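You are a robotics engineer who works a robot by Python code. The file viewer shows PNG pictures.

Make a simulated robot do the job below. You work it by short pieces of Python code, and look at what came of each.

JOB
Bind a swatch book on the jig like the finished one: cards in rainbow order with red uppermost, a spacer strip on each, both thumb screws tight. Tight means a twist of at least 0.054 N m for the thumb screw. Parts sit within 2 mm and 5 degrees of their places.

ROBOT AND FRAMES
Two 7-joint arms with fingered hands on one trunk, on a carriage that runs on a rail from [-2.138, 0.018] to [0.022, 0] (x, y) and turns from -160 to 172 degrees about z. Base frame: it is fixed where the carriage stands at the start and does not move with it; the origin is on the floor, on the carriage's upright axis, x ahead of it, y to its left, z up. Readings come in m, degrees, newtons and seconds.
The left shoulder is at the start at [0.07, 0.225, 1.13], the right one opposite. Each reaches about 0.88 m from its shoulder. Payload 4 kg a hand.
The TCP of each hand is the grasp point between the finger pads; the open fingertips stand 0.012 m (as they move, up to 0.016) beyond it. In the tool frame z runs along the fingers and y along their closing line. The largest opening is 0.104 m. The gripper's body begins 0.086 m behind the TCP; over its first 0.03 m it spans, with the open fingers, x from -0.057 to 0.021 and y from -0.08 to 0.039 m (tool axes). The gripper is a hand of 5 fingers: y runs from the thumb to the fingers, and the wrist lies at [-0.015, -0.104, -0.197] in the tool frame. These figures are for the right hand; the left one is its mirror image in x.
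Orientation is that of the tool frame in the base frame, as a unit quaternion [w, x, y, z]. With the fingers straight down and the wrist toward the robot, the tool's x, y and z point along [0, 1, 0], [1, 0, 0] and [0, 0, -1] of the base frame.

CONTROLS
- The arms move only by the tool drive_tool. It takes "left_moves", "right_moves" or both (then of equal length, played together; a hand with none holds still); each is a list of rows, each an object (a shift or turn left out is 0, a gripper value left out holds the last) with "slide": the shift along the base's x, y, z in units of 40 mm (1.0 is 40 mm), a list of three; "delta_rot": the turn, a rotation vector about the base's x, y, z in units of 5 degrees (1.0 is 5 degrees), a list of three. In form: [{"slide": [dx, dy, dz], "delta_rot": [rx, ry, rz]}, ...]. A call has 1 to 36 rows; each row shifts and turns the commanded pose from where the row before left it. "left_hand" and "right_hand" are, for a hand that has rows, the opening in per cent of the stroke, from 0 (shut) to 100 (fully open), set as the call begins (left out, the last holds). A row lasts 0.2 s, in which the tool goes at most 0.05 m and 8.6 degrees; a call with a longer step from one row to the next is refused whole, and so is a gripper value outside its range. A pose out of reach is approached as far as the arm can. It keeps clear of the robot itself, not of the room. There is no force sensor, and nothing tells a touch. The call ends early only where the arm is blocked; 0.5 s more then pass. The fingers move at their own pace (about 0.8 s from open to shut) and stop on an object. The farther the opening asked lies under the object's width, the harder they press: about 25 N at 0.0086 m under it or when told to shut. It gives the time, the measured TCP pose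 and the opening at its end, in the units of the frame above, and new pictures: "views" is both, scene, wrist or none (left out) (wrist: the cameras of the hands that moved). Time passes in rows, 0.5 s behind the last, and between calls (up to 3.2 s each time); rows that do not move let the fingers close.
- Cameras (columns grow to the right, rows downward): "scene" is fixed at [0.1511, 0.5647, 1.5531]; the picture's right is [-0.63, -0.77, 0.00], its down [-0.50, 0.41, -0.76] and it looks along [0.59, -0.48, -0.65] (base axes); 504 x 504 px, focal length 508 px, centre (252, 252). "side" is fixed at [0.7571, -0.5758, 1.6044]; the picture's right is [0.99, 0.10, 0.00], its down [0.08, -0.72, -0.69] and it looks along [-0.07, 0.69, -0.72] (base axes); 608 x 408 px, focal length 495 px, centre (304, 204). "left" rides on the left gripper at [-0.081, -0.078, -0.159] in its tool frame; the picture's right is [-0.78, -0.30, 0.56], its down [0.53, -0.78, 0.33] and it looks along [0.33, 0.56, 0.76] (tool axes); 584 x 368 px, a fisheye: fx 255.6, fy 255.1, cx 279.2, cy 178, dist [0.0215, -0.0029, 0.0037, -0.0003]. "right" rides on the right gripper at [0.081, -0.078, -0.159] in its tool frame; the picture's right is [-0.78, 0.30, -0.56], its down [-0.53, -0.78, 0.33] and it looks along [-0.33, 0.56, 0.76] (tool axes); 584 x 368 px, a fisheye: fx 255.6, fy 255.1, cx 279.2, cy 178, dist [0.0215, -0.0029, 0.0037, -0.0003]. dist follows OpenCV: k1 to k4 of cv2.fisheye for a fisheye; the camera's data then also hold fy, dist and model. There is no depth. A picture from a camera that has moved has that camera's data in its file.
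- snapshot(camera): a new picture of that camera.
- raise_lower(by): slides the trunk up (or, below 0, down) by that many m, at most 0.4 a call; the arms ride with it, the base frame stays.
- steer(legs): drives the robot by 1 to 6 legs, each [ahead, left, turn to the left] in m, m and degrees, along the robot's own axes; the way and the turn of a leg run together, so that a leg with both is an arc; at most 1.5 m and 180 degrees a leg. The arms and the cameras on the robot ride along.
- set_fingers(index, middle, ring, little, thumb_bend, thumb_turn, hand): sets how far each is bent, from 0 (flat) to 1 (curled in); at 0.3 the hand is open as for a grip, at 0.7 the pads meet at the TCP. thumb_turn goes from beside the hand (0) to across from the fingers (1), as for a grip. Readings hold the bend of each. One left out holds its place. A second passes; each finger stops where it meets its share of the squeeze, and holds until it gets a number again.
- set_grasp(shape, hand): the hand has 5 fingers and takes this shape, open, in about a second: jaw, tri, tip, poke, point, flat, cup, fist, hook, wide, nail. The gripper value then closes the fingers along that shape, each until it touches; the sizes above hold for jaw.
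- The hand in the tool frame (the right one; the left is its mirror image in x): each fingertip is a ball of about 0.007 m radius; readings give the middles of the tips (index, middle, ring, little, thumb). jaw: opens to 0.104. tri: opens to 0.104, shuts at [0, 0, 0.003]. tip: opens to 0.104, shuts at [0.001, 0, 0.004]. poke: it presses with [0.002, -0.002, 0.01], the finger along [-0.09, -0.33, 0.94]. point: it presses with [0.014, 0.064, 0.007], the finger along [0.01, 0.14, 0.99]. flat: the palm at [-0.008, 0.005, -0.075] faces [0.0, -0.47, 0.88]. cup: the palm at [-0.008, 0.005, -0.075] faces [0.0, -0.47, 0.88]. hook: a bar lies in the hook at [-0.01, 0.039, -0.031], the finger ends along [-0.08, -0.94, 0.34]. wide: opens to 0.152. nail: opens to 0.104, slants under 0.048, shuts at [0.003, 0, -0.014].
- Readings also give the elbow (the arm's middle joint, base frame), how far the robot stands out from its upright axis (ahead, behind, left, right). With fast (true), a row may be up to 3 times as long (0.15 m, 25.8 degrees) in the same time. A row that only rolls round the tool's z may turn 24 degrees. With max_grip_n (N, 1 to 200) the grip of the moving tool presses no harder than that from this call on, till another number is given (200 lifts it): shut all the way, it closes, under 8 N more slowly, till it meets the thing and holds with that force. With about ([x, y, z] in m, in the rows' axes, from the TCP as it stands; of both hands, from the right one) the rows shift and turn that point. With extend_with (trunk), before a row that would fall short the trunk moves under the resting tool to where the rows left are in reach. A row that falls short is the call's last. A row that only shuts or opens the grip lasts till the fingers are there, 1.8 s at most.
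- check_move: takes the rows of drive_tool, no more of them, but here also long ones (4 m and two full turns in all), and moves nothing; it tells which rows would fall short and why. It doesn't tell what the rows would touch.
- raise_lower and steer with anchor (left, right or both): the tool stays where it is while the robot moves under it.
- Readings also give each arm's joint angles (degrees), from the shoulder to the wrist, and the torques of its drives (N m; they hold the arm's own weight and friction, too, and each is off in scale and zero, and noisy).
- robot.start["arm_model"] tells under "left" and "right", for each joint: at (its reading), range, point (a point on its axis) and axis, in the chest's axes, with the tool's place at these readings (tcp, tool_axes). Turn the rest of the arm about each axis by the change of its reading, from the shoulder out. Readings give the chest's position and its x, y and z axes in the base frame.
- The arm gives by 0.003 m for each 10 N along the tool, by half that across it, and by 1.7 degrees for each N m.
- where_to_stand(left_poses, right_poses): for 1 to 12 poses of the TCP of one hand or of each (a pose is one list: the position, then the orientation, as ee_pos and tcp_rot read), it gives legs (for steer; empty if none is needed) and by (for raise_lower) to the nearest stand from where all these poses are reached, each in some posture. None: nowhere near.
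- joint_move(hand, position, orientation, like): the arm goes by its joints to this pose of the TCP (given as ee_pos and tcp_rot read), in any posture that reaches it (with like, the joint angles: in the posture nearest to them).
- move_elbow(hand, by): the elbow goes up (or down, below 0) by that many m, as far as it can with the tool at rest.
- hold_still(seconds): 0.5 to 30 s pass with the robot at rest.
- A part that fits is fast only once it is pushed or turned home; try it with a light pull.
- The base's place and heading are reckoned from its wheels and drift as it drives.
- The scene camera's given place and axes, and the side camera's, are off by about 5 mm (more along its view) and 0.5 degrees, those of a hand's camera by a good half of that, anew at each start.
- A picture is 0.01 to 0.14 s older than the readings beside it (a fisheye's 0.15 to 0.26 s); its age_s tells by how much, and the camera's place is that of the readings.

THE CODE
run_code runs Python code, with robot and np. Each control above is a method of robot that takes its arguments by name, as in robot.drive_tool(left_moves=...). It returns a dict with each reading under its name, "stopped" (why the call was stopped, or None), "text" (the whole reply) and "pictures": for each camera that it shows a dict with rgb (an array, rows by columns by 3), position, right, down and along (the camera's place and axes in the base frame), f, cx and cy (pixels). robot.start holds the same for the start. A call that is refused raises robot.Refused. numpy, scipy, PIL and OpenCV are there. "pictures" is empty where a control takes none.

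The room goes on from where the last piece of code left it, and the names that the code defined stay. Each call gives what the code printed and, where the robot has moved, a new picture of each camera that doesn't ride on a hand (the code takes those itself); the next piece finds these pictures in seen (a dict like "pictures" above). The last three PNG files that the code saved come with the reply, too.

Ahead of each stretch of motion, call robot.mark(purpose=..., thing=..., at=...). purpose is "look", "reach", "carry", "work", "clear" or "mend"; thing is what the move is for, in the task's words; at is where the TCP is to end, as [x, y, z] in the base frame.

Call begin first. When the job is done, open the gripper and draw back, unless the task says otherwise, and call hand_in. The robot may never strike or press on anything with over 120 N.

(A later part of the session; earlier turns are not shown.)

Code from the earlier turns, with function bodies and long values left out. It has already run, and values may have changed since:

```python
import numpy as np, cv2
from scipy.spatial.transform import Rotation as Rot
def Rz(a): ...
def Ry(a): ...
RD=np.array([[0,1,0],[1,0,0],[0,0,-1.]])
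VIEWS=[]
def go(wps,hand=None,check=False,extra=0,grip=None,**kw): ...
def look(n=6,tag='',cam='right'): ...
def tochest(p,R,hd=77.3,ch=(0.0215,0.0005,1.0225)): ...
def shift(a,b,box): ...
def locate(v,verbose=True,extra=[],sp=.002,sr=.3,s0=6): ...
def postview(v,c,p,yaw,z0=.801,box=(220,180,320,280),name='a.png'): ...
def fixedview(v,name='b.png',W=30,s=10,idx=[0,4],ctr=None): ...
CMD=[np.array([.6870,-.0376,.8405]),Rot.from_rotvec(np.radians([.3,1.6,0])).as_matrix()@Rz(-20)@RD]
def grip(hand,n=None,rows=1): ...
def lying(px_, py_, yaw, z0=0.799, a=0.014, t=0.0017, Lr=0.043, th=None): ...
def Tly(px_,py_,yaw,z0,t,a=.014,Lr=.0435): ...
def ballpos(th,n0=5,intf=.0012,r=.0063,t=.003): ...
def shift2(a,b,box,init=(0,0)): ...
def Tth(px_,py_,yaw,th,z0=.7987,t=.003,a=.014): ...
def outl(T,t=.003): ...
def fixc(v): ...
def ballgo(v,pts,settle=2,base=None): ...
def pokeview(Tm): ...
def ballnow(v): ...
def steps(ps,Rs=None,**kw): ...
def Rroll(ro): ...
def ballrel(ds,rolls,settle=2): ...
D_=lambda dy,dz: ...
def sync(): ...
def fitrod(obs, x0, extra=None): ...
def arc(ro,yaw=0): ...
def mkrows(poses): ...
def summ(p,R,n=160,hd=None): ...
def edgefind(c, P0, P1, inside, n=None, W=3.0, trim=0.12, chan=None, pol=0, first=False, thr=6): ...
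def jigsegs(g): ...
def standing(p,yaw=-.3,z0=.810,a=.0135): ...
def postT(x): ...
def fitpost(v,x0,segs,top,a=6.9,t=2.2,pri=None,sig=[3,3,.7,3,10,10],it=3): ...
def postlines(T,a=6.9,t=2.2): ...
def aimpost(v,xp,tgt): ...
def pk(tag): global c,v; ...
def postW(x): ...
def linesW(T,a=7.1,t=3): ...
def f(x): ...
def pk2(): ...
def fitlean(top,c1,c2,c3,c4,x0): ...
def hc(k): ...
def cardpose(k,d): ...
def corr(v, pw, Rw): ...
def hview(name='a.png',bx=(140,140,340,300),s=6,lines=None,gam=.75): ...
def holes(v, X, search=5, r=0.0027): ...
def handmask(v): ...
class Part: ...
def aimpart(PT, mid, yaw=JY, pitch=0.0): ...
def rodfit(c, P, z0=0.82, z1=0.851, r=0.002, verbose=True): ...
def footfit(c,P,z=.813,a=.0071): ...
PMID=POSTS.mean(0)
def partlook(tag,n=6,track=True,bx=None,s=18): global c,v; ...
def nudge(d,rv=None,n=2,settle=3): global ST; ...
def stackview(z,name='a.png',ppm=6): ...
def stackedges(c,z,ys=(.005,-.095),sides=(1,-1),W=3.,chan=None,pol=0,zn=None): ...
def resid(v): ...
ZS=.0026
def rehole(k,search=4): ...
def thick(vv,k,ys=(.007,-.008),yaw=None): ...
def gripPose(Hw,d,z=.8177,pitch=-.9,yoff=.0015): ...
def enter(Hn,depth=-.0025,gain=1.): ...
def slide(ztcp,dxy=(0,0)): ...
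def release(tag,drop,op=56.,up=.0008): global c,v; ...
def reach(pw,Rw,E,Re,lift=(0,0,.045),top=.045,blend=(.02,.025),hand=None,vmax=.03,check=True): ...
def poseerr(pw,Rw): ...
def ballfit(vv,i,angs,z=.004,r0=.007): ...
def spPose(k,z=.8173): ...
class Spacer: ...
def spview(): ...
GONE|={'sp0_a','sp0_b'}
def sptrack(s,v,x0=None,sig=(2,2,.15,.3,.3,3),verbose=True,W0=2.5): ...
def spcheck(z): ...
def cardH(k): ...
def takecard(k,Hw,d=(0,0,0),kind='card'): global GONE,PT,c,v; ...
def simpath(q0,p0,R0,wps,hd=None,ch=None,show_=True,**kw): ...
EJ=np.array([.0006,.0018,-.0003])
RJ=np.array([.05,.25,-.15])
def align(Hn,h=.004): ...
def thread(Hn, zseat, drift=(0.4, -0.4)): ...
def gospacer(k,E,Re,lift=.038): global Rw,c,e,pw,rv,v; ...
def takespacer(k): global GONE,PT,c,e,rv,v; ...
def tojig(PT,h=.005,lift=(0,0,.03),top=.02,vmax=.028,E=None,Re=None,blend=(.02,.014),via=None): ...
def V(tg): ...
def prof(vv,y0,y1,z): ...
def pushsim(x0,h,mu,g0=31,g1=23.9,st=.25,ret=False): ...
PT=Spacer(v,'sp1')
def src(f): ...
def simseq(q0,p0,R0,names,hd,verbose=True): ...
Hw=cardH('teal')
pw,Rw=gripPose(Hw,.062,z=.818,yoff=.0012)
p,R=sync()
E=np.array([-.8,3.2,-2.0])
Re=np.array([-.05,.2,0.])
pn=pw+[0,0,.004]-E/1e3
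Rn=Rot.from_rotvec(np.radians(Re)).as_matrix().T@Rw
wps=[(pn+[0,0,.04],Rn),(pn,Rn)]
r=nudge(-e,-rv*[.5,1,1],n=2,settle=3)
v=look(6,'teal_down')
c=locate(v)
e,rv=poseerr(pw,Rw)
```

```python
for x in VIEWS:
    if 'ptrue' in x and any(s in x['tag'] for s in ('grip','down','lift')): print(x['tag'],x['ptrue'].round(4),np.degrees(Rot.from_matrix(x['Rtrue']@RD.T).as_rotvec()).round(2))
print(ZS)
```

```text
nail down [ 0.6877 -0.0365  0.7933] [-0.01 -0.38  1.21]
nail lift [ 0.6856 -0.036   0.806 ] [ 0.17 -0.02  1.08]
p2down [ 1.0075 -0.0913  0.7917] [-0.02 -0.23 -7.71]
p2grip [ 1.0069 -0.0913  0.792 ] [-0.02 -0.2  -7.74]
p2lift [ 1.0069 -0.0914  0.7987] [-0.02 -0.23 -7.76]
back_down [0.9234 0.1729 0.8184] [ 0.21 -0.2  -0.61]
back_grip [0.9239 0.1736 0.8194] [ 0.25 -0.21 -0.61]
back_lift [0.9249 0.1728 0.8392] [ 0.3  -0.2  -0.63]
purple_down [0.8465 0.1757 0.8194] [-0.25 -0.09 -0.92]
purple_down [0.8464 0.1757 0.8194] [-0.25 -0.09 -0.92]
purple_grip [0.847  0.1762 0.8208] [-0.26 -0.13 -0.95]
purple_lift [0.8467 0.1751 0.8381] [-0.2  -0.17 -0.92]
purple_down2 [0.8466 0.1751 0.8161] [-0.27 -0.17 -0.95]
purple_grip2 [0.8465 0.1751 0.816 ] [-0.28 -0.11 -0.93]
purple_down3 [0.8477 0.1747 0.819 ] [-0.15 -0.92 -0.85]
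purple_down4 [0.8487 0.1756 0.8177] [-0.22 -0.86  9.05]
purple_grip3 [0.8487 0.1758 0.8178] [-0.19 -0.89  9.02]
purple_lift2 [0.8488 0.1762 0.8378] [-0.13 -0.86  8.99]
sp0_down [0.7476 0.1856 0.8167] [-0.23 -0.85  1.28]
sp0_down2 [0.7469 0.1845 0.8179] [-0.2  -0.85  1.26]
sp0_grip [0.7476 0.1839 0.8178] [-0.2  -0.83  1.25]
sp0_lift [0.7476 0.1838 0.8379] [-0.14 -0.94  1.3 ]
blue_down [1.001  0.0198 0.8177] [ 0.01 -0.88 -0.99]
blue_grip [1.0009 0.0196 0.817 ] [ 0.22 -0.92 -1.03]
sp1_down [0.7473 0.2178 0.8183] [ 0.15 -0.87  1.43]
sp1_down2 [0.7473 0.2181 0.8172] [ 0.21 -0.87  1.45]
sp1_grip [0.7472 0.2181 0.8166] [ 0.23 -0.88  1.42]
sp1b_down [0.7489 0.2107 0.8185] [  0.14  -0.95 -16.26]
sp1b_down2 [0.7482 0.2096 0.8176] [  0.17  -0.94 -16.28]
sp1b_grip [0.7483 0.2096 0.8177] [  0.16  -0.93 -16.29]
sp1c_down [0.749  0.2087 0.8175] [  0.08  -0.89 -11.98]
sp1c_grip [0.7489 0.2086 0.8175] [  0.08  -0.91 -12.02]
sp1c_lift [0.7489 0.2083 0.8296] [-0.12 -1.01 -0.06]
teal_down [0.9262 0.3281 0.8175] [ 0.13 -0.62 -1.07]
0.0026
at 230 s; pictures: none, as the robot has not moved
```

```python
takecard('teal',Hw,d=(.7,-.3,.3))
```

```text
t 231.7 stopped None tcp [0.9268, 0.3268, 0.8199] rotv [-0.08 -0.41 -1.13] w 0.0431 tri
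  q [70.6, 60.0, -44.0, 35.7, -146.6, 72.2, -132.1] elbow [0.5804, 0.1022, 0.9789] chest [0.021, 0.0008, 1.0254] base [0.0221, -0.0005, 74.9]
  bend [0.53, 0.53, 0.99, 1.0, 0.53, 1.0] tips [[0.0089, 0.0288, 0.0038], [-0.0087, 0.0293, 0.0044], [-0.0249, -0.0059, -0.0621], [-0.0356, -0.0068, -0.0667], [0.0007, -0.0316, 0.003]]
  tq [13.76, 4.34, 5.02, 6.11, -0.67, -0.11, 0.03]
err [0.1 1.6 0.1]
pnp n 4 d mm [ 0.36  1.19 -2.89] deg [ 0.09 -0.15 -0.03] rms 0.07
true tcp [0.9262 0.3281 0.8179] true-cmd [-0.46  2.91 -1.84] [0.2  0.26 0.05] read-cmd [-1.2   1.51  0.98]
track [ 0.12 -1.03  0.5  -0.21 -0.02  0.45] sd [0.02 0.02 0.02 0.04 0.03 0.03] cc 0.994 holes(tool mm) [[61.03, -11.46, 2.27], [60.9, 14.54, 2.46]]
tips [[0.9572, 0.3351, 0.8144], [0.9574, 0.3175, 0.8138], [0.8966, 0.3281, 0.8147]]
at 232 s; pictures: scene, side, a.png
```

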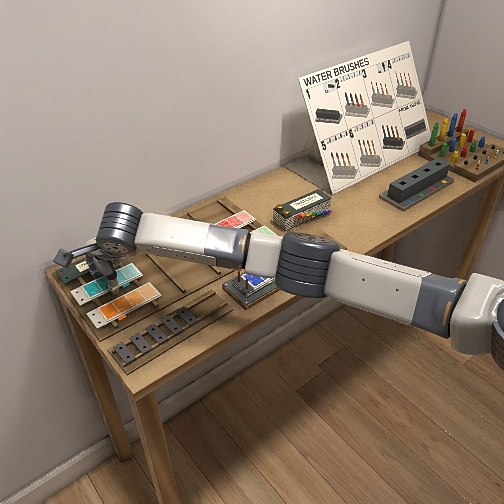

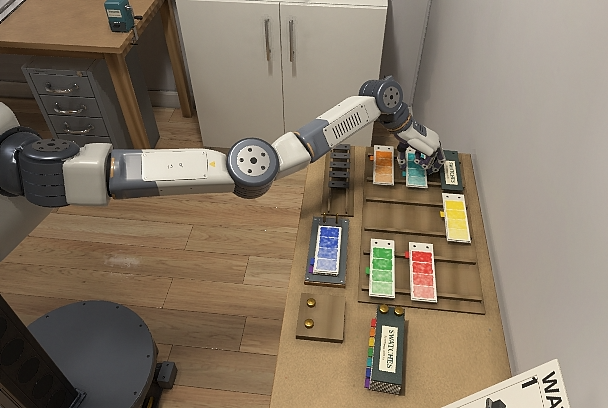

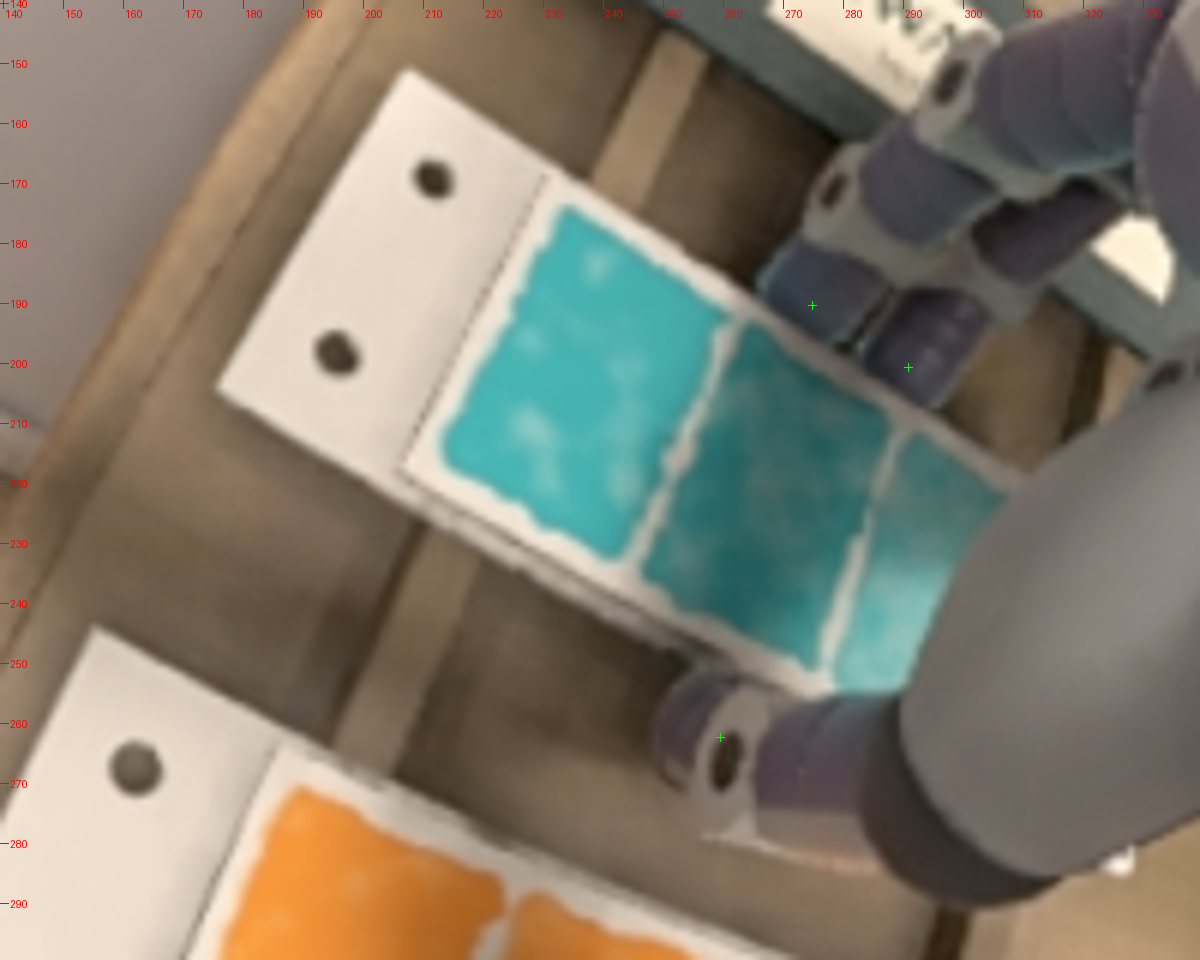

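```python
print(EJ,RJ)
EJ=np.array([-1.0,2.5,-1.0])/1e3; RJ=np.array([0.05,.2,0.])
pw,_=aimpart(PT,PMID+[0,0,.006]); robot.mark(purpose='carry',thing='teal card',at=[float(pw[0]),float(pw[1]),.833])
r=tojig(PT,h=.006,lift=(0,0,.04),top=.018,vmax=.026)
Hn=partlook('teal_j1')
```

```text
[ 0.0006  0.0018 -0.0003] [ 0.05  0.25 -0.15]
margins [96. 16. 76. 26. 17. 33. 39.] end [  55.  131.  -71.  118. -113.   60. -101.] elbow [ 0.47 -0.22  1.15] min elbow z 0.98
t 235.6 stopped None tcp [0.7353, 0.0597, 0.8633] rotv [-0.08 -0.24 -0.16] w 0.043 tri
  q [56.5, 129.9, -70.7, 117.3, -112.7, 61.9, -101.3] elbow [0.477, -0.2227, 1.1423] chest [0.0213, -0.0003, 1.0222] base [0.0221, -0.0005, 74.9]
  bend [0.53, 0.53, 1.0, 1.0, 0.53, 1.0] tips [[0.0089, 0.0288, 0.0038], [-0.0087, 0.0293, 0.0044], [-0.0249, -0.0059, -0.0621], [-0.0371, -0.0076, -0.0677], [0.0007, -0.0316, 0.003]]
  tq [-4.76, 4.95, 9.76, -0.6, -0.84, 0.2, -0.07]
  rows 19 err mm [-0.7  1.8  0.4] deg [-0.19  0.37 -0.16]
pnp n 15 d mm [ 1.01  1.16 -0.89] deg [ 0.11  0.03 -0.08] rms 0.31
true tcp [0.7372 0.06   0.8615] true-cmd [ 1.23  2.12 -1.35] [-0.06  0.39 -0.22] read-cmd [ 0.42  0.77 -0.27]
track [ 0.04 -1.06  0.42  0.18 -0.17  0.28] sd [0.02 0.02 0.03 0.04 0.03 0.02] cc 0.979 holes(tool mm) [[60.92, -11.66, 2.28], [60.87, 14.34, 2.64]]
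holes-posts mm [[2.4, -0.46, 5.57], [2.1, -0.46, 5.31]] mean [ 2.25 -0.46  5.44] rot [-0.26  0.58 -0.33]
at 236 s; pictures: scene, side, a.png
```

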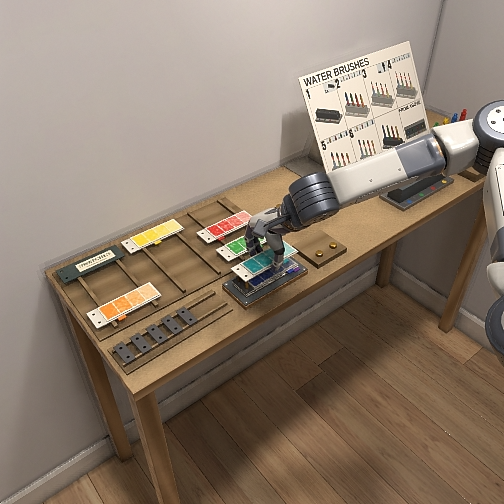

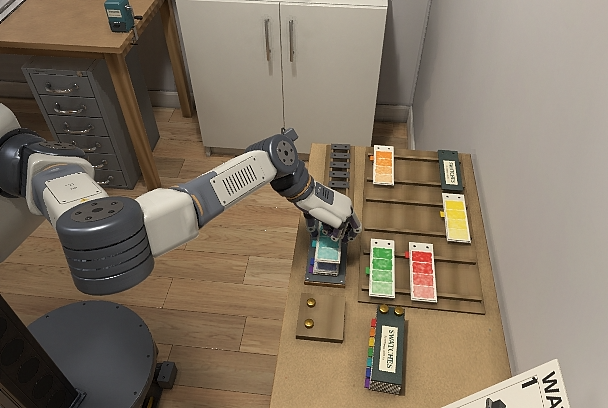

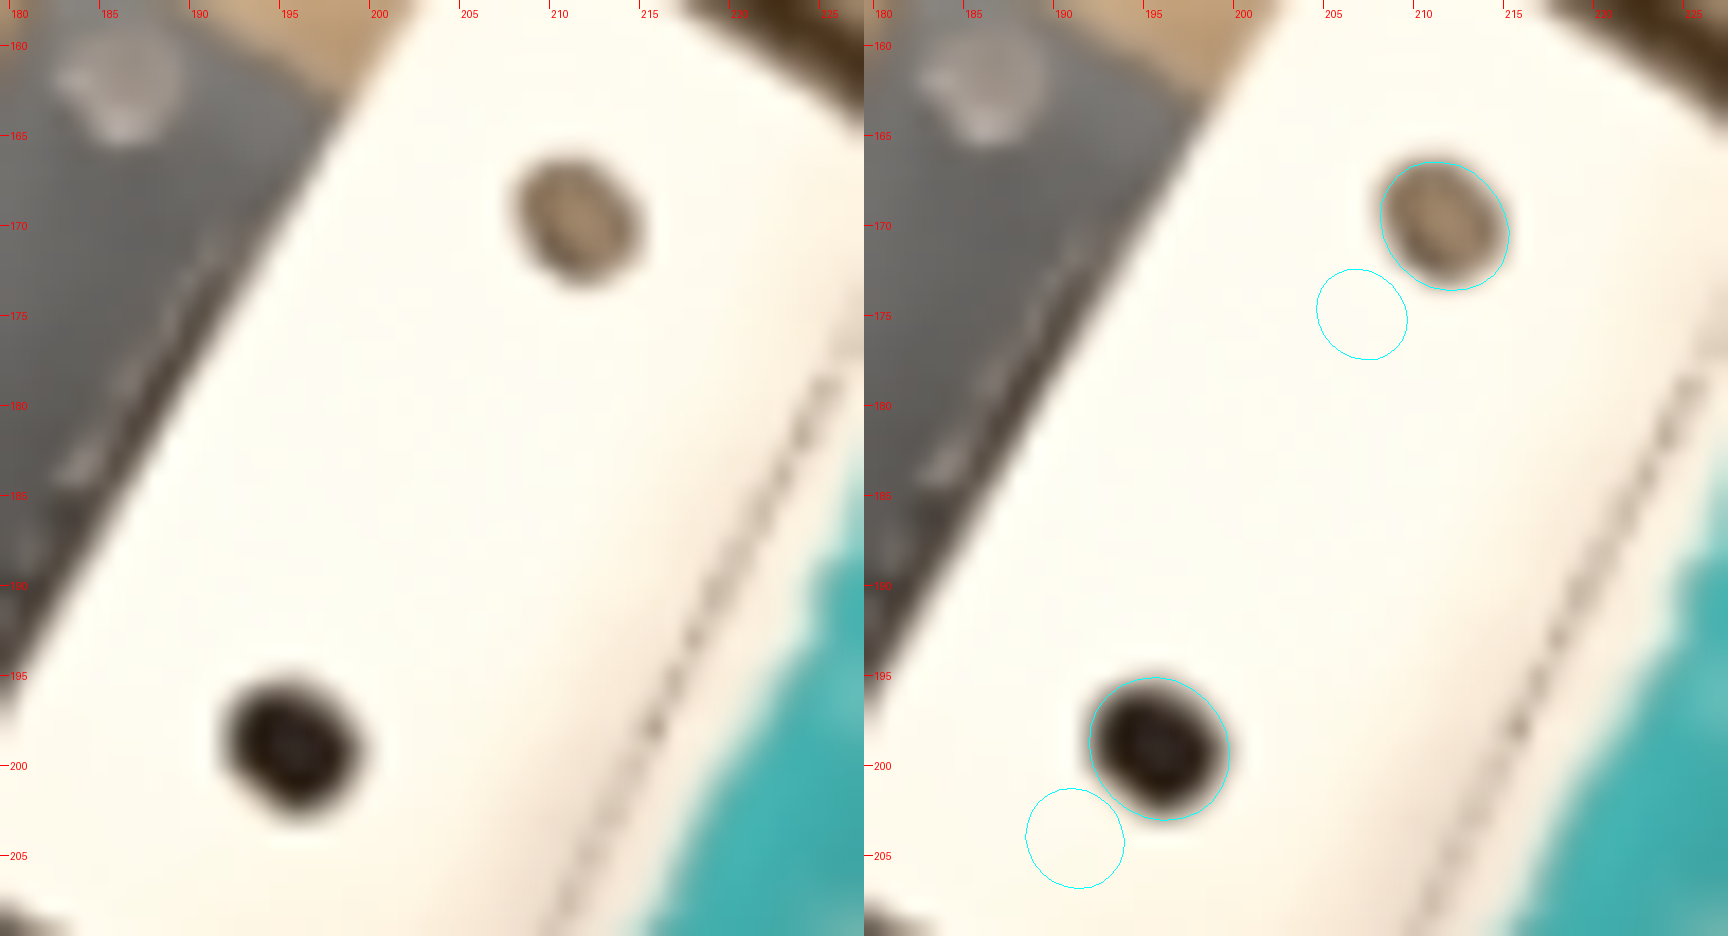

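```python
r=align(Hn,h=.004)
Hn=partlook('teal_j2')
```

```text
t 236.3 stopped None tcp [0.7332, 0.0607, 0.8601] rotv [ 0.24 -0.57 -0.16] w 0.043 tri
  q [56.7, 130.1, -71.2, 118.1, -113.6, 61.4, -100.2] elbow [0.4756, -0.2229, 1.1392] chest [0.0214, -0.0003, 1.0222] base [0.0221, -0.0005, 74.9]
  bend [0.53, 0.53, 1.0, 1.0, 0.53, 1.0] tips [[0.0089, 0.0288, 0.0038], [-0.0087, 0.0293, 0.0044], [-0.0249, -0.0059, -0.0621], [-0.0371, -0.0076, -0.0677], [0.0007, -0.0316, 0.003]]
  tq [-3.33, 5.92, 9.67, -0.68, -0.77, 0.15, -0.08]
err [-0.6  2.4 -1.1]
pnp n 15 d mm [ 0.26  0.66 -2.49] deg [-0.03  0.1   0.02] rms 0.18
true tcp [0.7346 0.0613 0.8588] true-cmd [ 0.83  2.95 -2.36] [ 0.02  0.66 -0.2 ] read-cmd [0.81 2.35 0.22]
track [ 0.04 -1.07  0.41  0.21 -0.17  0.26] sd [0.02 0.02 0.03 0.04 0.04 0.02] cc 0.978 holes(tool mm) [[60.92, -11.67, 2.26], [60.87, 14.33, 2.64]]
holes-posts mm [[-0.28, 0.82, 3.14], [-0.58, 0.85, 3.0]] mean [-0.43  0.84  3.07] rot [ 0.07  0.31 -0.25]
at 236 s; pictures: scene, side, a.png
```

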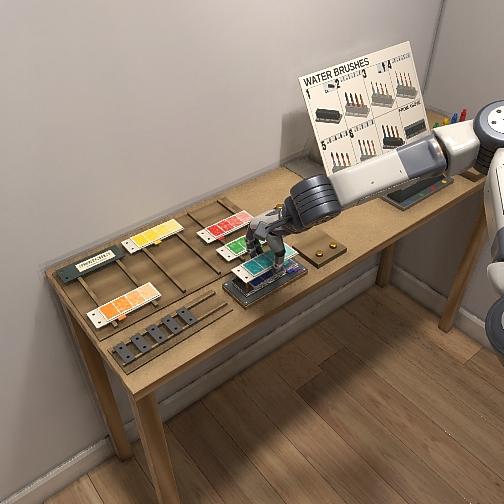

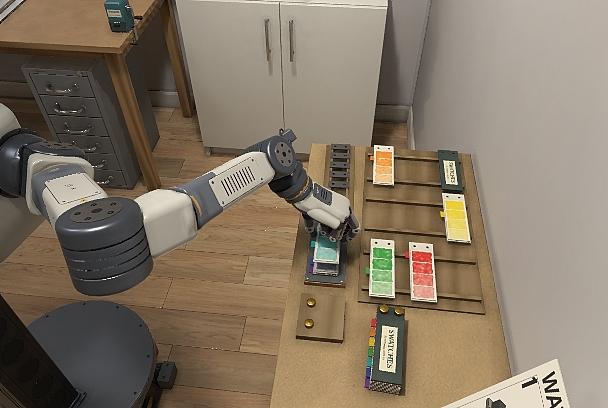

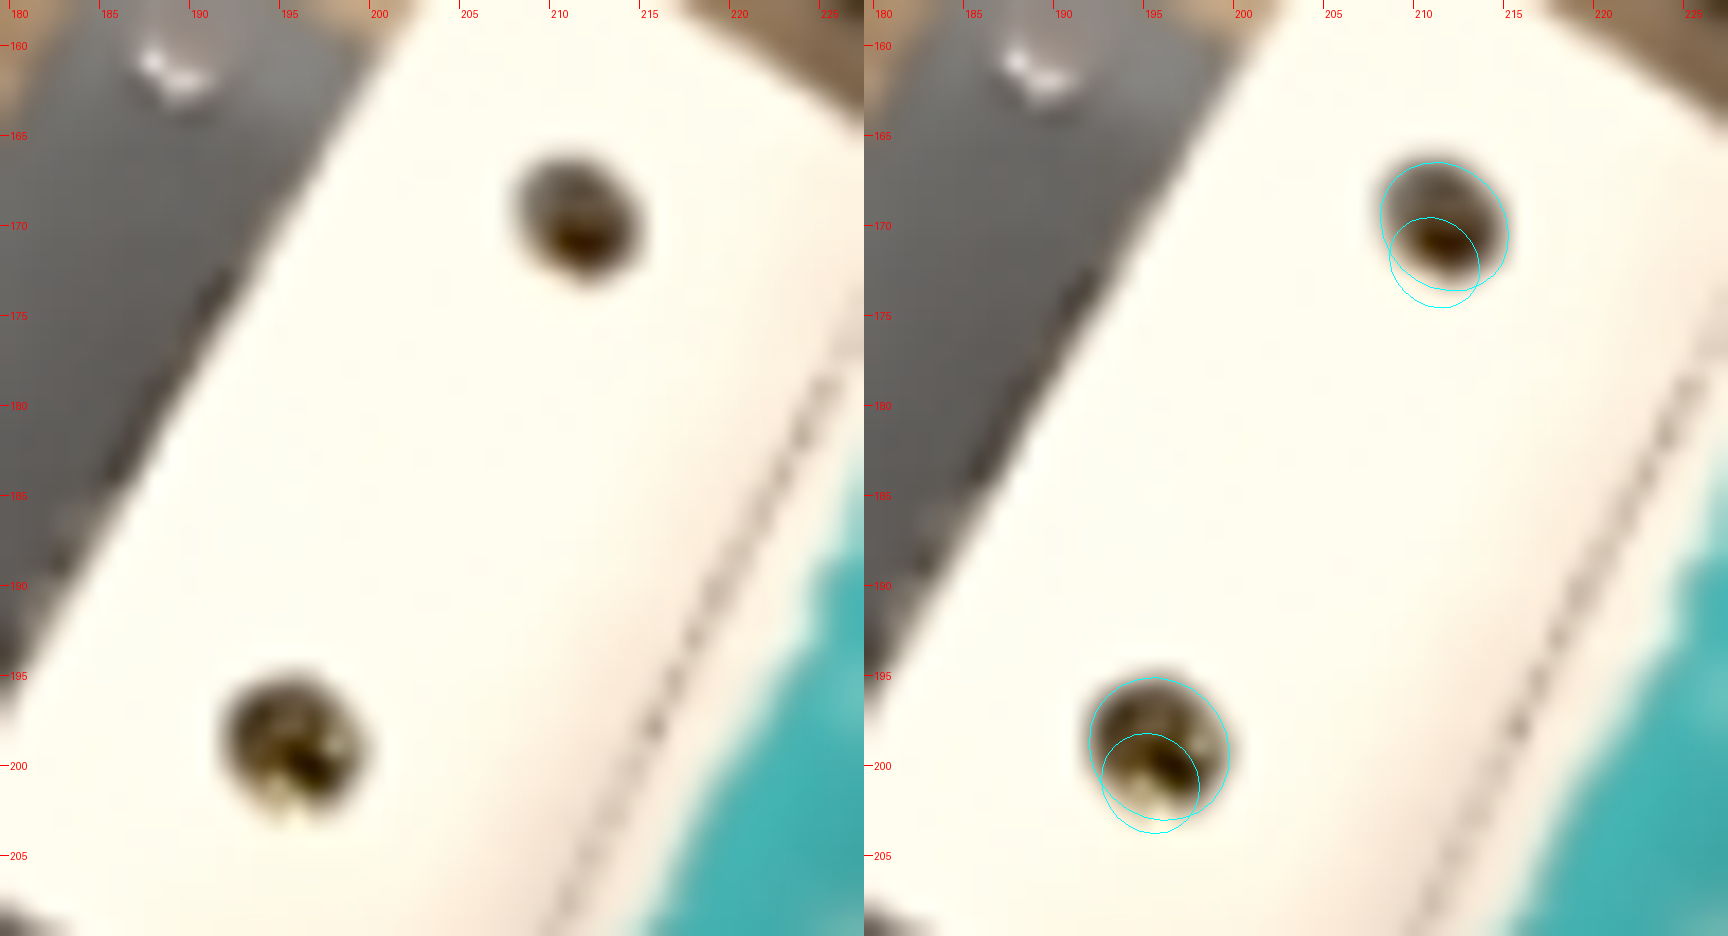

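```python
r=enter(Hn,depth=-.002,gain=.9)
Hn=partlook('teal_in')
```

```text
t 237.6 stopped None tcp [0.7352, 0.0585, 0.8551] rotv [ 0.24 -1.38 -0.16] w 0.043 tri
  q [56.8, 130.2, -72.4, 118.6, -115.3, 60.5, -98.9] elbow [0.4743, -0.2234, 1.1381] chest [0.0214, -0.0003, 1.0222] base [0.0221, -0.0005, 74.9]
  bend [0.53, 0.53, 1.0, 1.0, 0.53, 1.0] tips [[0.0089, 0.0288, 0.0038], [-0.0087, 0.0293, 0.0044], [-0.0249, -0.0059, -0.0621], [-0.0371, -0.0076, -0.0677], [0.0007, -0.0316, 0.003]]
  tq [-4.36, 5.93, 9.93, -0.11, -0.86, 0.12, -0.03]
err [ 1.1  0.9 -1.1]
pnp n 14 d mm [-1.02  0.84 -1.86] deg [-0.    0.08 -0.05] rms 0.2
true tcp [0.7354 0.0598 0.8544] true-cmd [ 1.3   2.23 -1.8 ] [ 0.2   0.26 -0.22] read-cmd [2.6  1.46 0.17]
track [ 0.04 -1.06  0.42  0.22 -0.18  0.26] sd [0.02 0.02 0.03 0.04 0.03 0.02] cc 0.977 holes(tool mm) [[60.92, -11.67, 2.27], [60.87, 14.33, 2.65]]
holes-posts mm [[0.61, -0.65, -1.33], [0.31, -0.63, -1.15]] mean [ 0.46 -0.64 -1.24] rot [ 0.18 -0.4  -0.3 ]
at 238 s; pictures: scene, side, a.png
```

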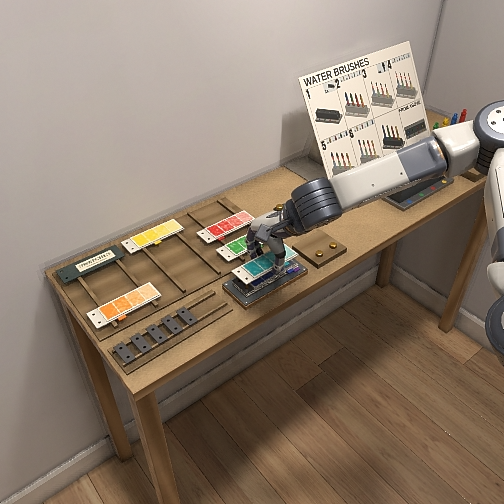

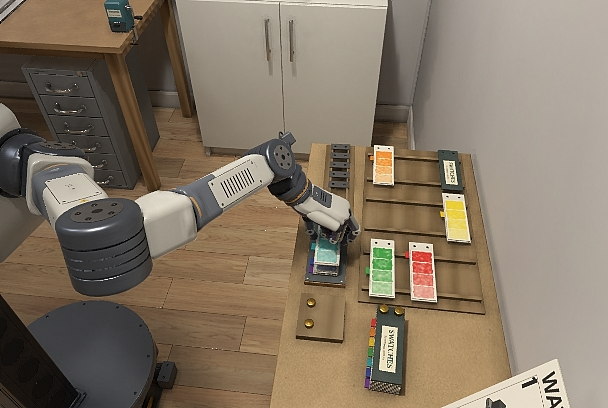

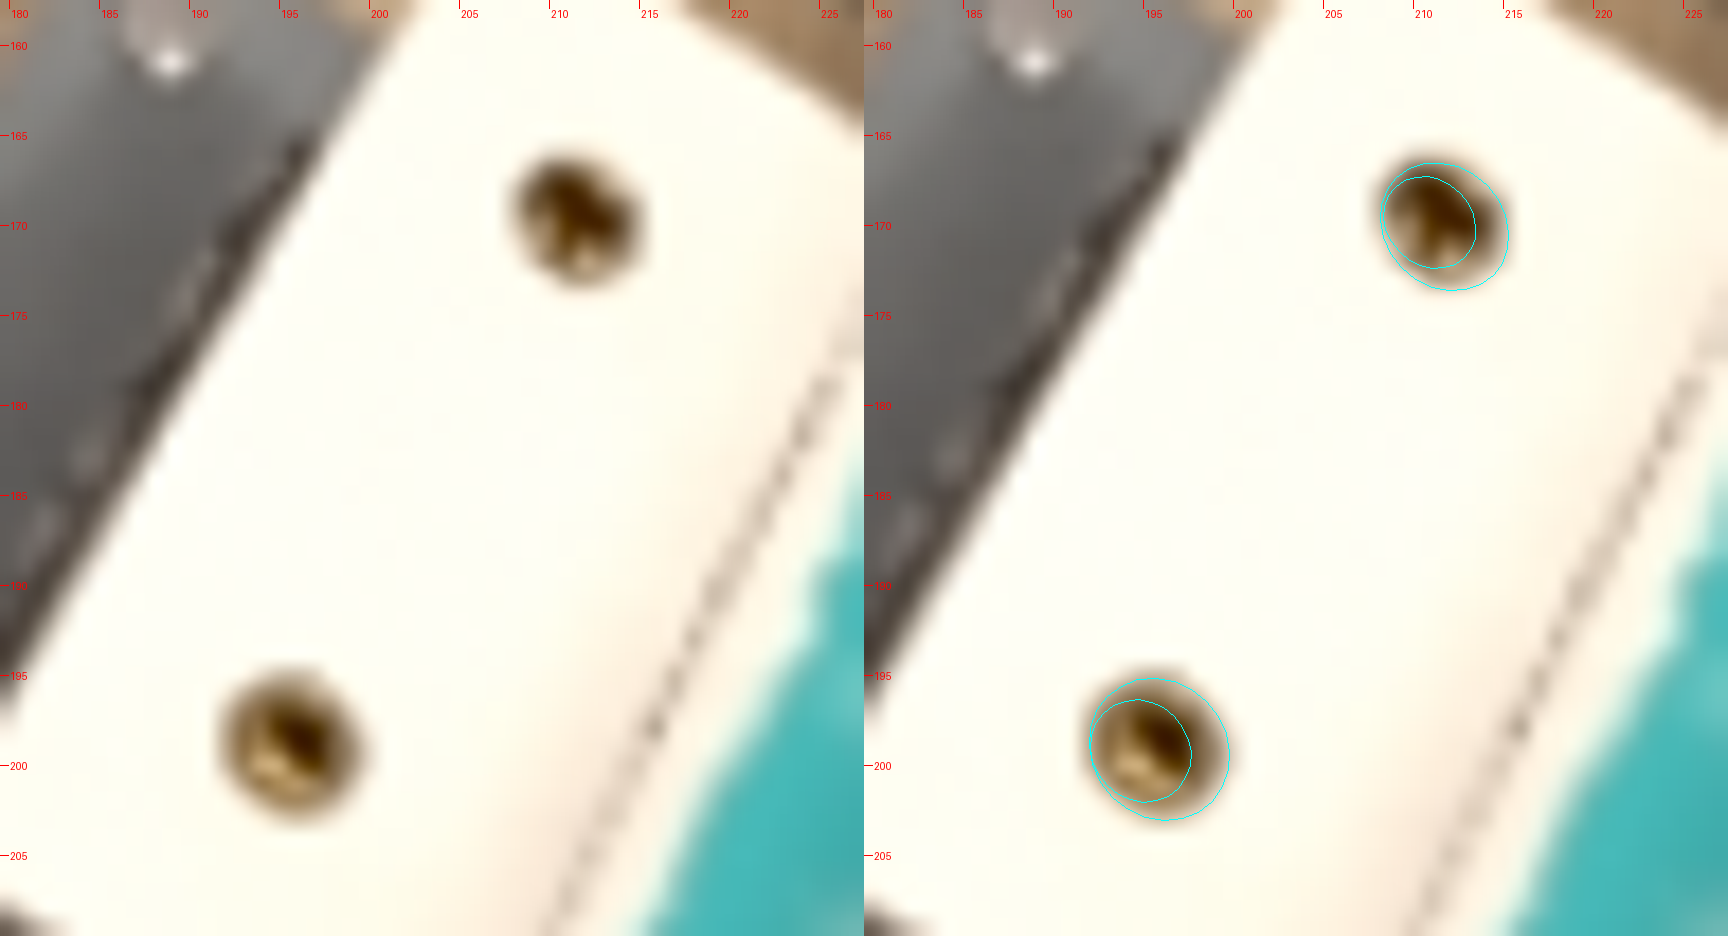

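```python
r=slide(.8322,dxy=(-.1,.3))
Hn=partlook('teal_seat',s=10,bx=(165,130,260,220))
```

```text
t 239.1 stopped None tcp [0.7344, 0.0586, 0.8339] rotv [ 0.24 -1.38 -0.16] w 0.043 tri
  q [57.7, 128.6, -76.2, 118.8, -119.1, 59.2, -96.1] elbow [0.4825, -0.222, 1.1316] chest [0.0215, -0.0003, 1.0225] base [0.0221, -0.0005, 74.9]
  bend [0.53, 0.53, 1.0, 1.0, 0.53, 1.0] tips [[0.0089, 0.0288, 0.0038], [-0.0087, 0.0293, 0.0044], [-0.0249, -0.0059, -0.0621], [-0.0371, -0.0076, -0.0677], [0.0007, -0.0316, 0.003]]
  tq [-4.46, 5.13, 8.98, -0.17, -1.03, 0.12, -0.03]
err [ 0.4  0.7 -0.1]
pnp n 11 d mm [ 0.79 -0.28 -1.34] deg [-0.01  0.15  0.04] rms 0.19
true tcp [0.7355 0.0604 0.8324] true-cmd [ 1.53  2.51 -1.6 ] [ 0.2   0.26 -0.13] read-cmd [ 1.1   2.78 -0.07]
track [ 0.04 -1.07  0.42  0.28 -0.18  0.25] sd [0.02 0.02 0.03 0.04 0.03 0.02] cc 0.978 holes(tool mm) [[60.91, -11.69, 2.25], [60.87, 14.31, 2.66]]
holes-posts mm [[0.63, -0.08, -23.29], [0.33, -0.02, -23.13]] mean [  0.48  -0.05 -23.21] rot [ 0.18 -0.34 -0.2 ]
at 239 s; pictures: scene, side, a.png
```

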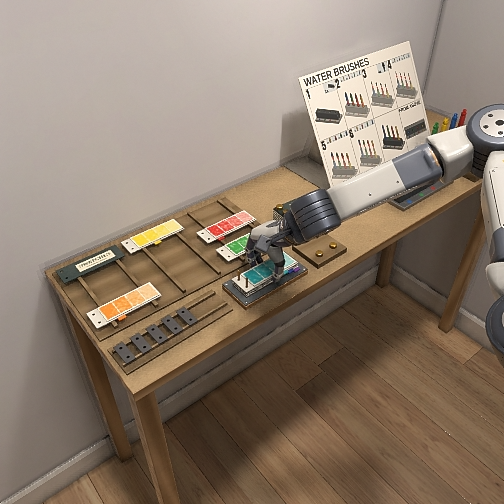

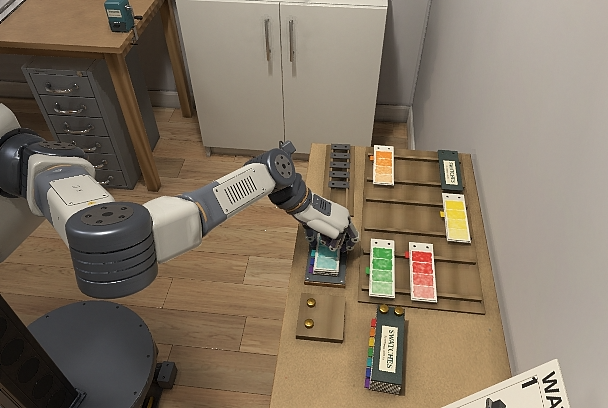

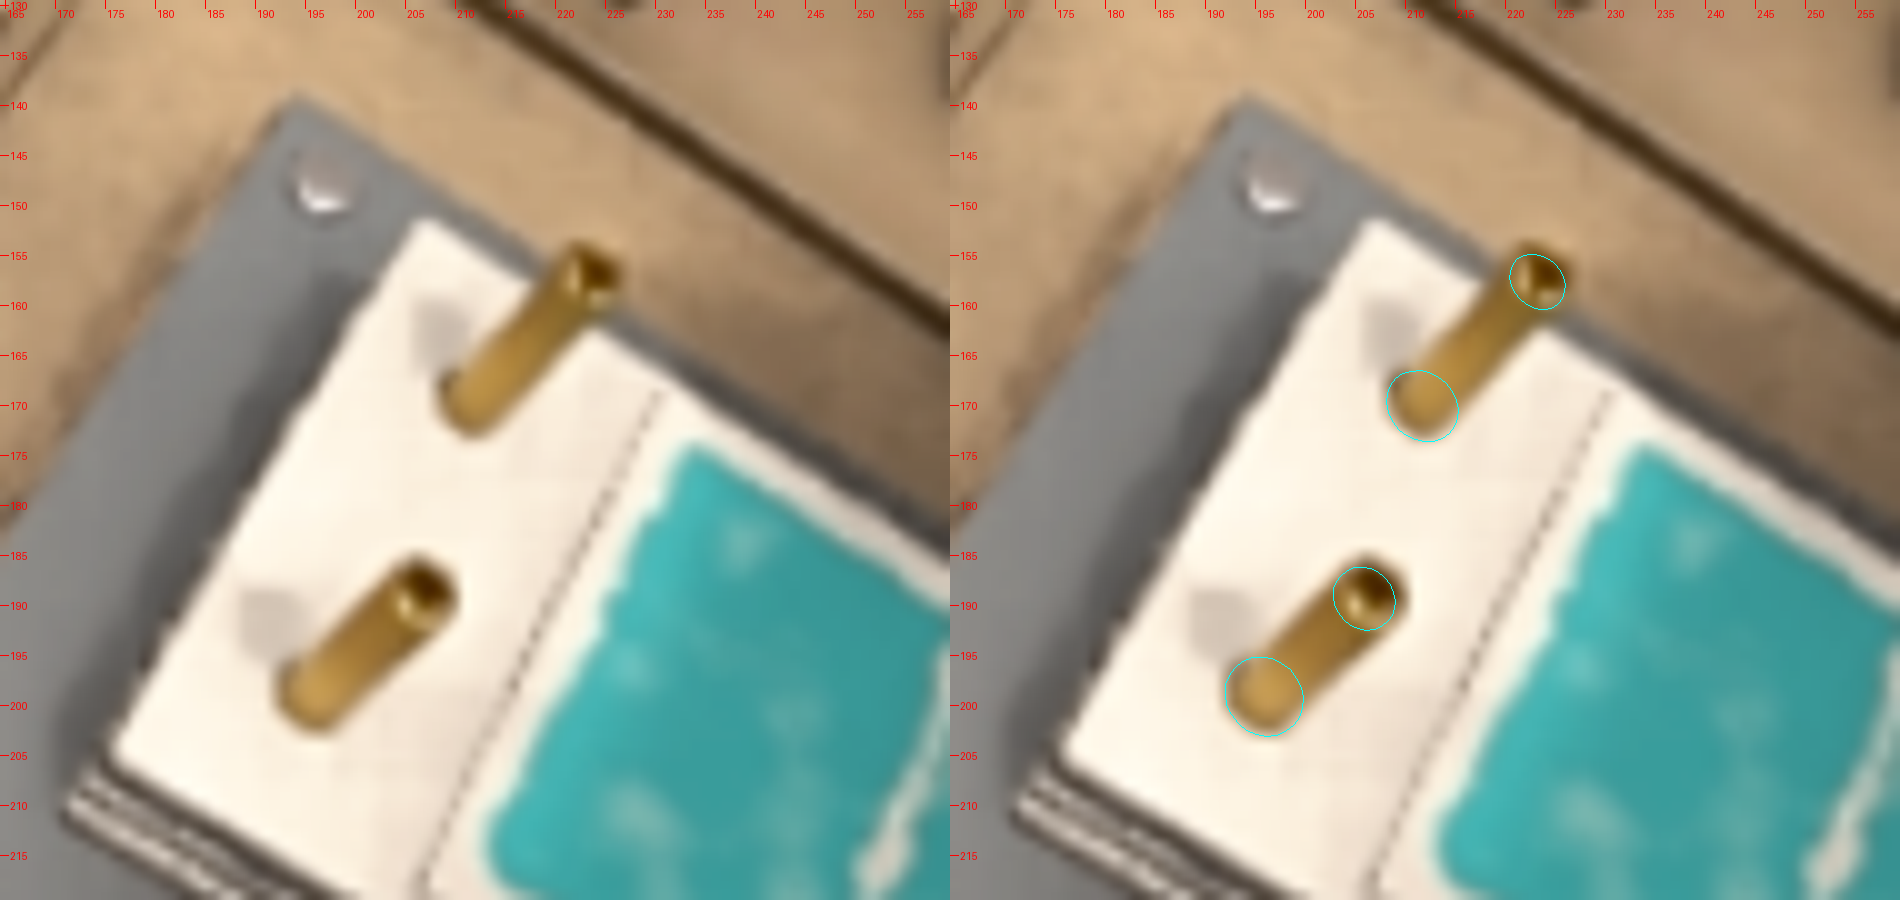

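```python
robot.mark(purpose='clear',thing='teal card',at=[0.7355,0.0604,0.8332])
release('teal_rel',1.5); im=stackview(.8324)
```

```text
t 240.9 stopped None tcp [0.7361, 0.0585, 0.8347] rotv [ 0.24 -1.38 -0.16] w 0.0578 tri
  q [57.7, 128.8, -76.1, 119.0, -119.0, 59.2, -96.2] elbow [0.4822, -0.2225, 1.135] chest [0.0214, -0.0003, 1.0225] base [0.0221, -0.0005, 74.9]
  bend [0.47, 0.48, 0.95, 0.97, 0.48, 1.0] tips [[0.0094, 0.0367, 0.0046], [-0.0094, 0.0362, 0.0043], [-0.0251, -0.0068, -0.0559], [-0.0363, -0.008, -0.062], [-0.0002, -0.0374, 0.0033]]
  tq [-4.0, 5.74, 9.63, 0.11, -0.87, 0.15, -0.02]
err [ 2.1  0.6 -0.1]
pnp n 11 d mm [-0.01  0.27 -2.5 ] deg [ 0.07 -0.02  0.01] rms 0.16
true tcp [0.7344 0.0599 0.8329] true-cmd [ 0.39  1.96 -1.88] [ 0.22  0.25 -0.18] read-cmd [0.32 1.47 0.69]
cc 0.98 origin-posts [ -0.87  -0.12 830.07] mid-ref [ -1.05  -0.12 829.68] rot [ 0.38  0.43 -0.17]
at 241 s; pictures: scene, side, a.png
```

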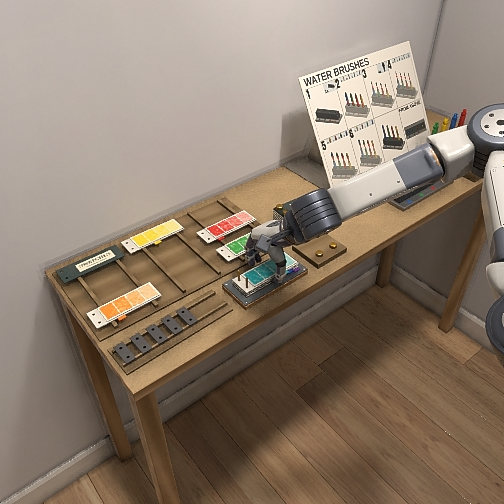

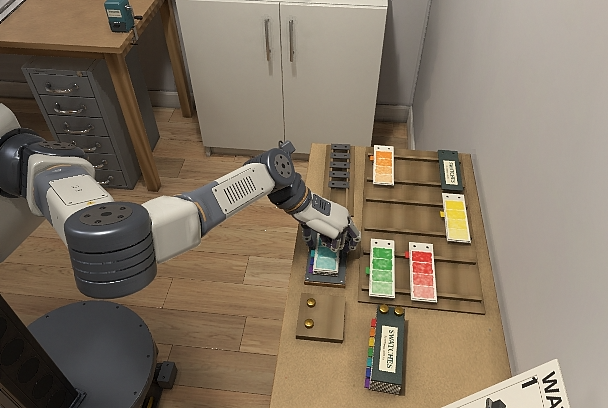

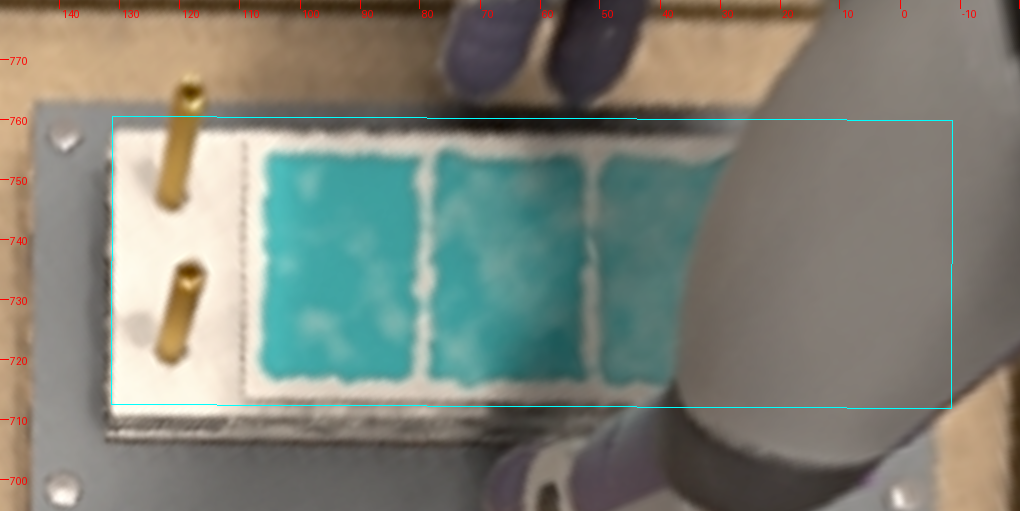

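```python
def spPose(k,z=.8177):
    m=hc(k); Rg=Rz(1.4)@Ry(-.9)@RD
    return np.r_[(m+Rz(1.4)@[-.0012,.0013,0])[:2],z],Rg
gospacer('sp2',(.9,2.5,-1.7),(.15,.25,-.1))
```

```text
t 243.6 stopped None tcp [0.7461, 0.2502, 0.8181] rotv [-0.24 -0.89  1.3 ] w 0.058 tri
  q [45.7, 94.7, -50.5, 102.8, -126.0, 81.4, -92.5] elbow [0.5837, -0.0799, 1.0444] chest [0.0212, 0.0005, 1.025] base [0.0221, -0.0005, 74.9]
  bend [0.47, 0.48, 0.95, 0.96, 0.48, 1.0] tips [[0.0094, 0.0367, 0.0046], [-0.0094, 0.0362, 0.0043], [-0.0251, -0.0068, -0.0559], [-0.0379, -0.008, -0.0619], [-0.0002, -0.0374, 0.0033]]
  tq [5.44, 7.9, 10.03, 2.33, -0.84, 0.15, -0.14]
  rows 13 err mm [ 0.7  0.1 -1.3] deg [-0.1   0.26 -0.21]
pnp n 17 d mm [ 1.27  2.82 -0.83] deg [-0.05 -0.04 -0.03] rms 0.11
true tcp [0.7456 0.2529 0.8167] true-cmd [ 0.18  2.74 -2.68] [ 0.07  0.32 -0.26] read-cmd [-1.16  0.11 -1.97]
pose err mm [-0.72  0.24 -0.98] deg [-0.08  0.07 -0.15]
tips [[0.7842, 0.2618, 0.8127], [0.7841, 0.243, 0.813], [0.7103, 0.2506, 0.8129]]
spacer holes in tool [[ -1.61 -11.12   1.62]
 [ -1.49  14.92   1.98]]
at 244 s; pictures: scene, side, a.png
```

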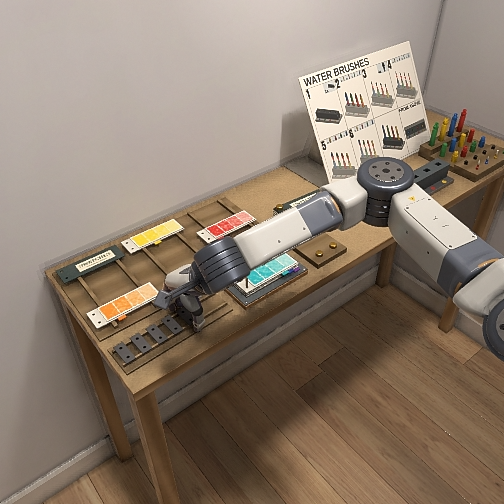

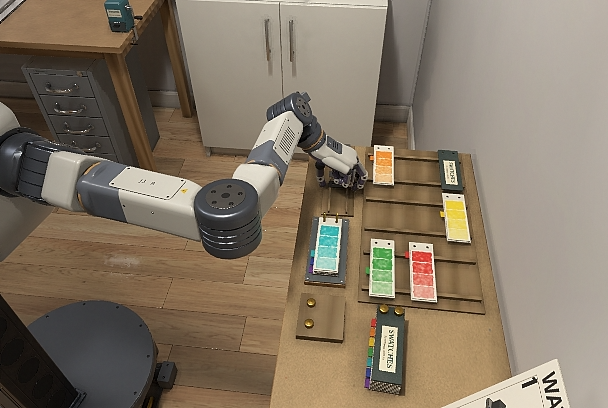

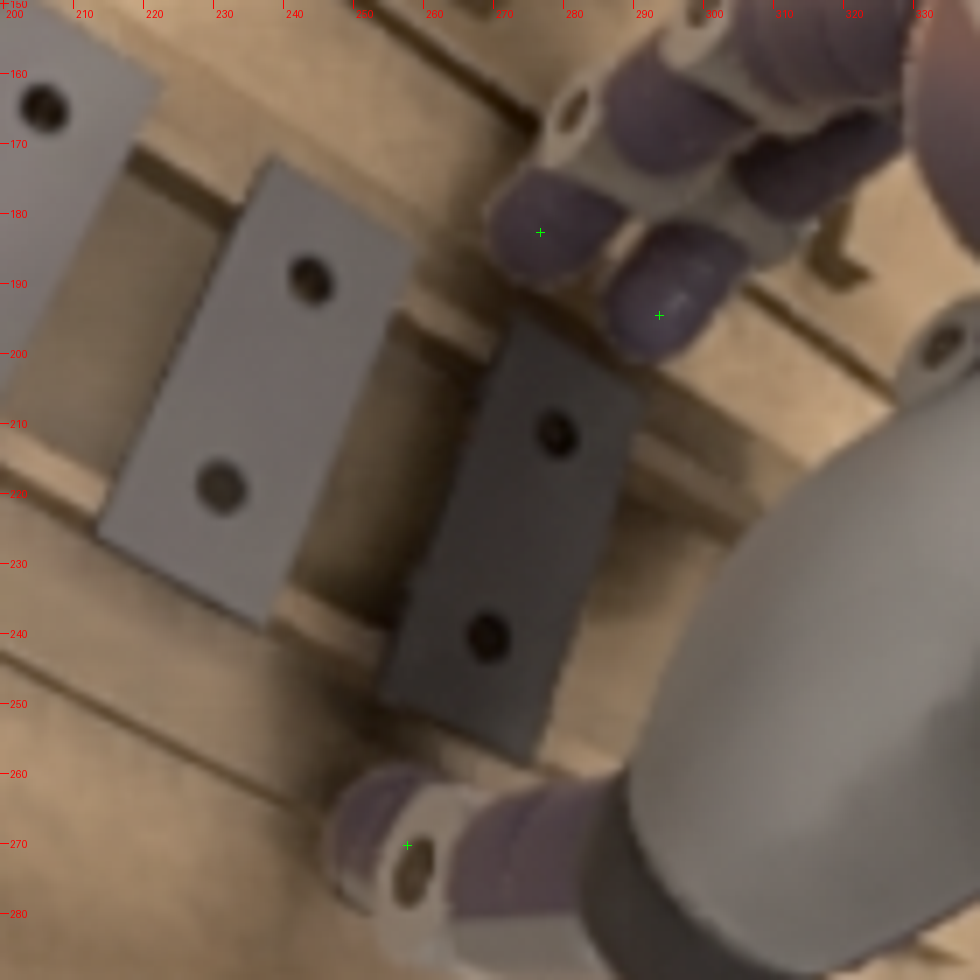

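```python
def trim(tag,tol=(1.2,.65,.45),gain=(.6,.9,.8)):
    global v,c,e,rv
    for i in range(3):
        if (np.abs(e)<tol).all(): return True
        d=-e*np.array(gain); d[np.abs(e)<np.array(tol)*.4]=0
        nudge(d,n=1,settle=3); v=look(6,tag); c=locate(v,verbose=False); e,rv=poseerr(pw,Rw)
    return (np.abs(e)<tol).all()
def takespacer(k):
    global v,c,e,rv,PT,GONE
    assert trim(k+'_down2')
    GONE|={k+'_a',k+'_b'}
    r=steps([CMD[0]]*3,right_hand=40.,max_grip_n=3.5)
    v=look(6,k+'_grip'); c=locate(v); e,rv=poseerr(pw,Rw); PT=Spacer(v,k); PT.track(v); spview()
takespacer('sp2')
```

```text
t 244.5 None q [45.7, 94.7, -50.5, 102.8, -125.9, 81.5, -92.6] tq [5.55, 7.83, 9.88, 0.93, -0.9, 0.17, -0.01] w 0.058 err [-0.6  0.9 -0.7]
pose err mm [-1.1  -0.37 -0.35] deg [-0.08  0.05 -0.18]
t 245.8 stopped None tcp [0.7453, 0.2511, 0.8194] rotv [-0.08 -0.89  1.3 ] w 0.0457 tri
  q [45.7, 94.7, -50.5, 102.8, -125.9, 81.5, -92.6] elbow [0.5837, -0.0799, 1.0444] chest [0.0213, 0.0005, 1.025] base [0.0221, -0.0005, 74.9]
  bend [0.53, 0.53, 0.99, 1.0, 0.51, 1.0] tips [[0.0088, 0.0296, 0.003], [-0.0097, 0.029, 0.0037], [-0.0253, -0.0067, -0.0608], [-0.0356, -0.0071, -0.0654], [0.0003, -0.0304, 0.003]]
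  tq [5.52, 7.38, 10.83, 1.37, -0.97, 0.15, -0.1]
err [-0.6  1.  -0.8]
pnp n 14 d mm [-0.15  2.36 -1.01] deg [ 0.09 -0.09 -0.06] rms 0.12
true tcp [0.7452 0.2523 0.8172] true-cmd [-0.63  2.16 -2.96] [ 0.11  0.29 -0.29] read-cmd [-0.67 -0.36 -1.96]
pose err mm [-1.1  -0.34 -0.47] deg [-0.04  0.04 -0.19]
track [-0.34 -0.15 -0.01 -0.12  0.04 -0.14 -0.28] n 9 48 rms 0.47 holes(tool mm) [[-1.41, -10.87, 2.13], [-1.22, 15.12, 2.46]]
at 246 s; pictures: scene, side, a.png
```

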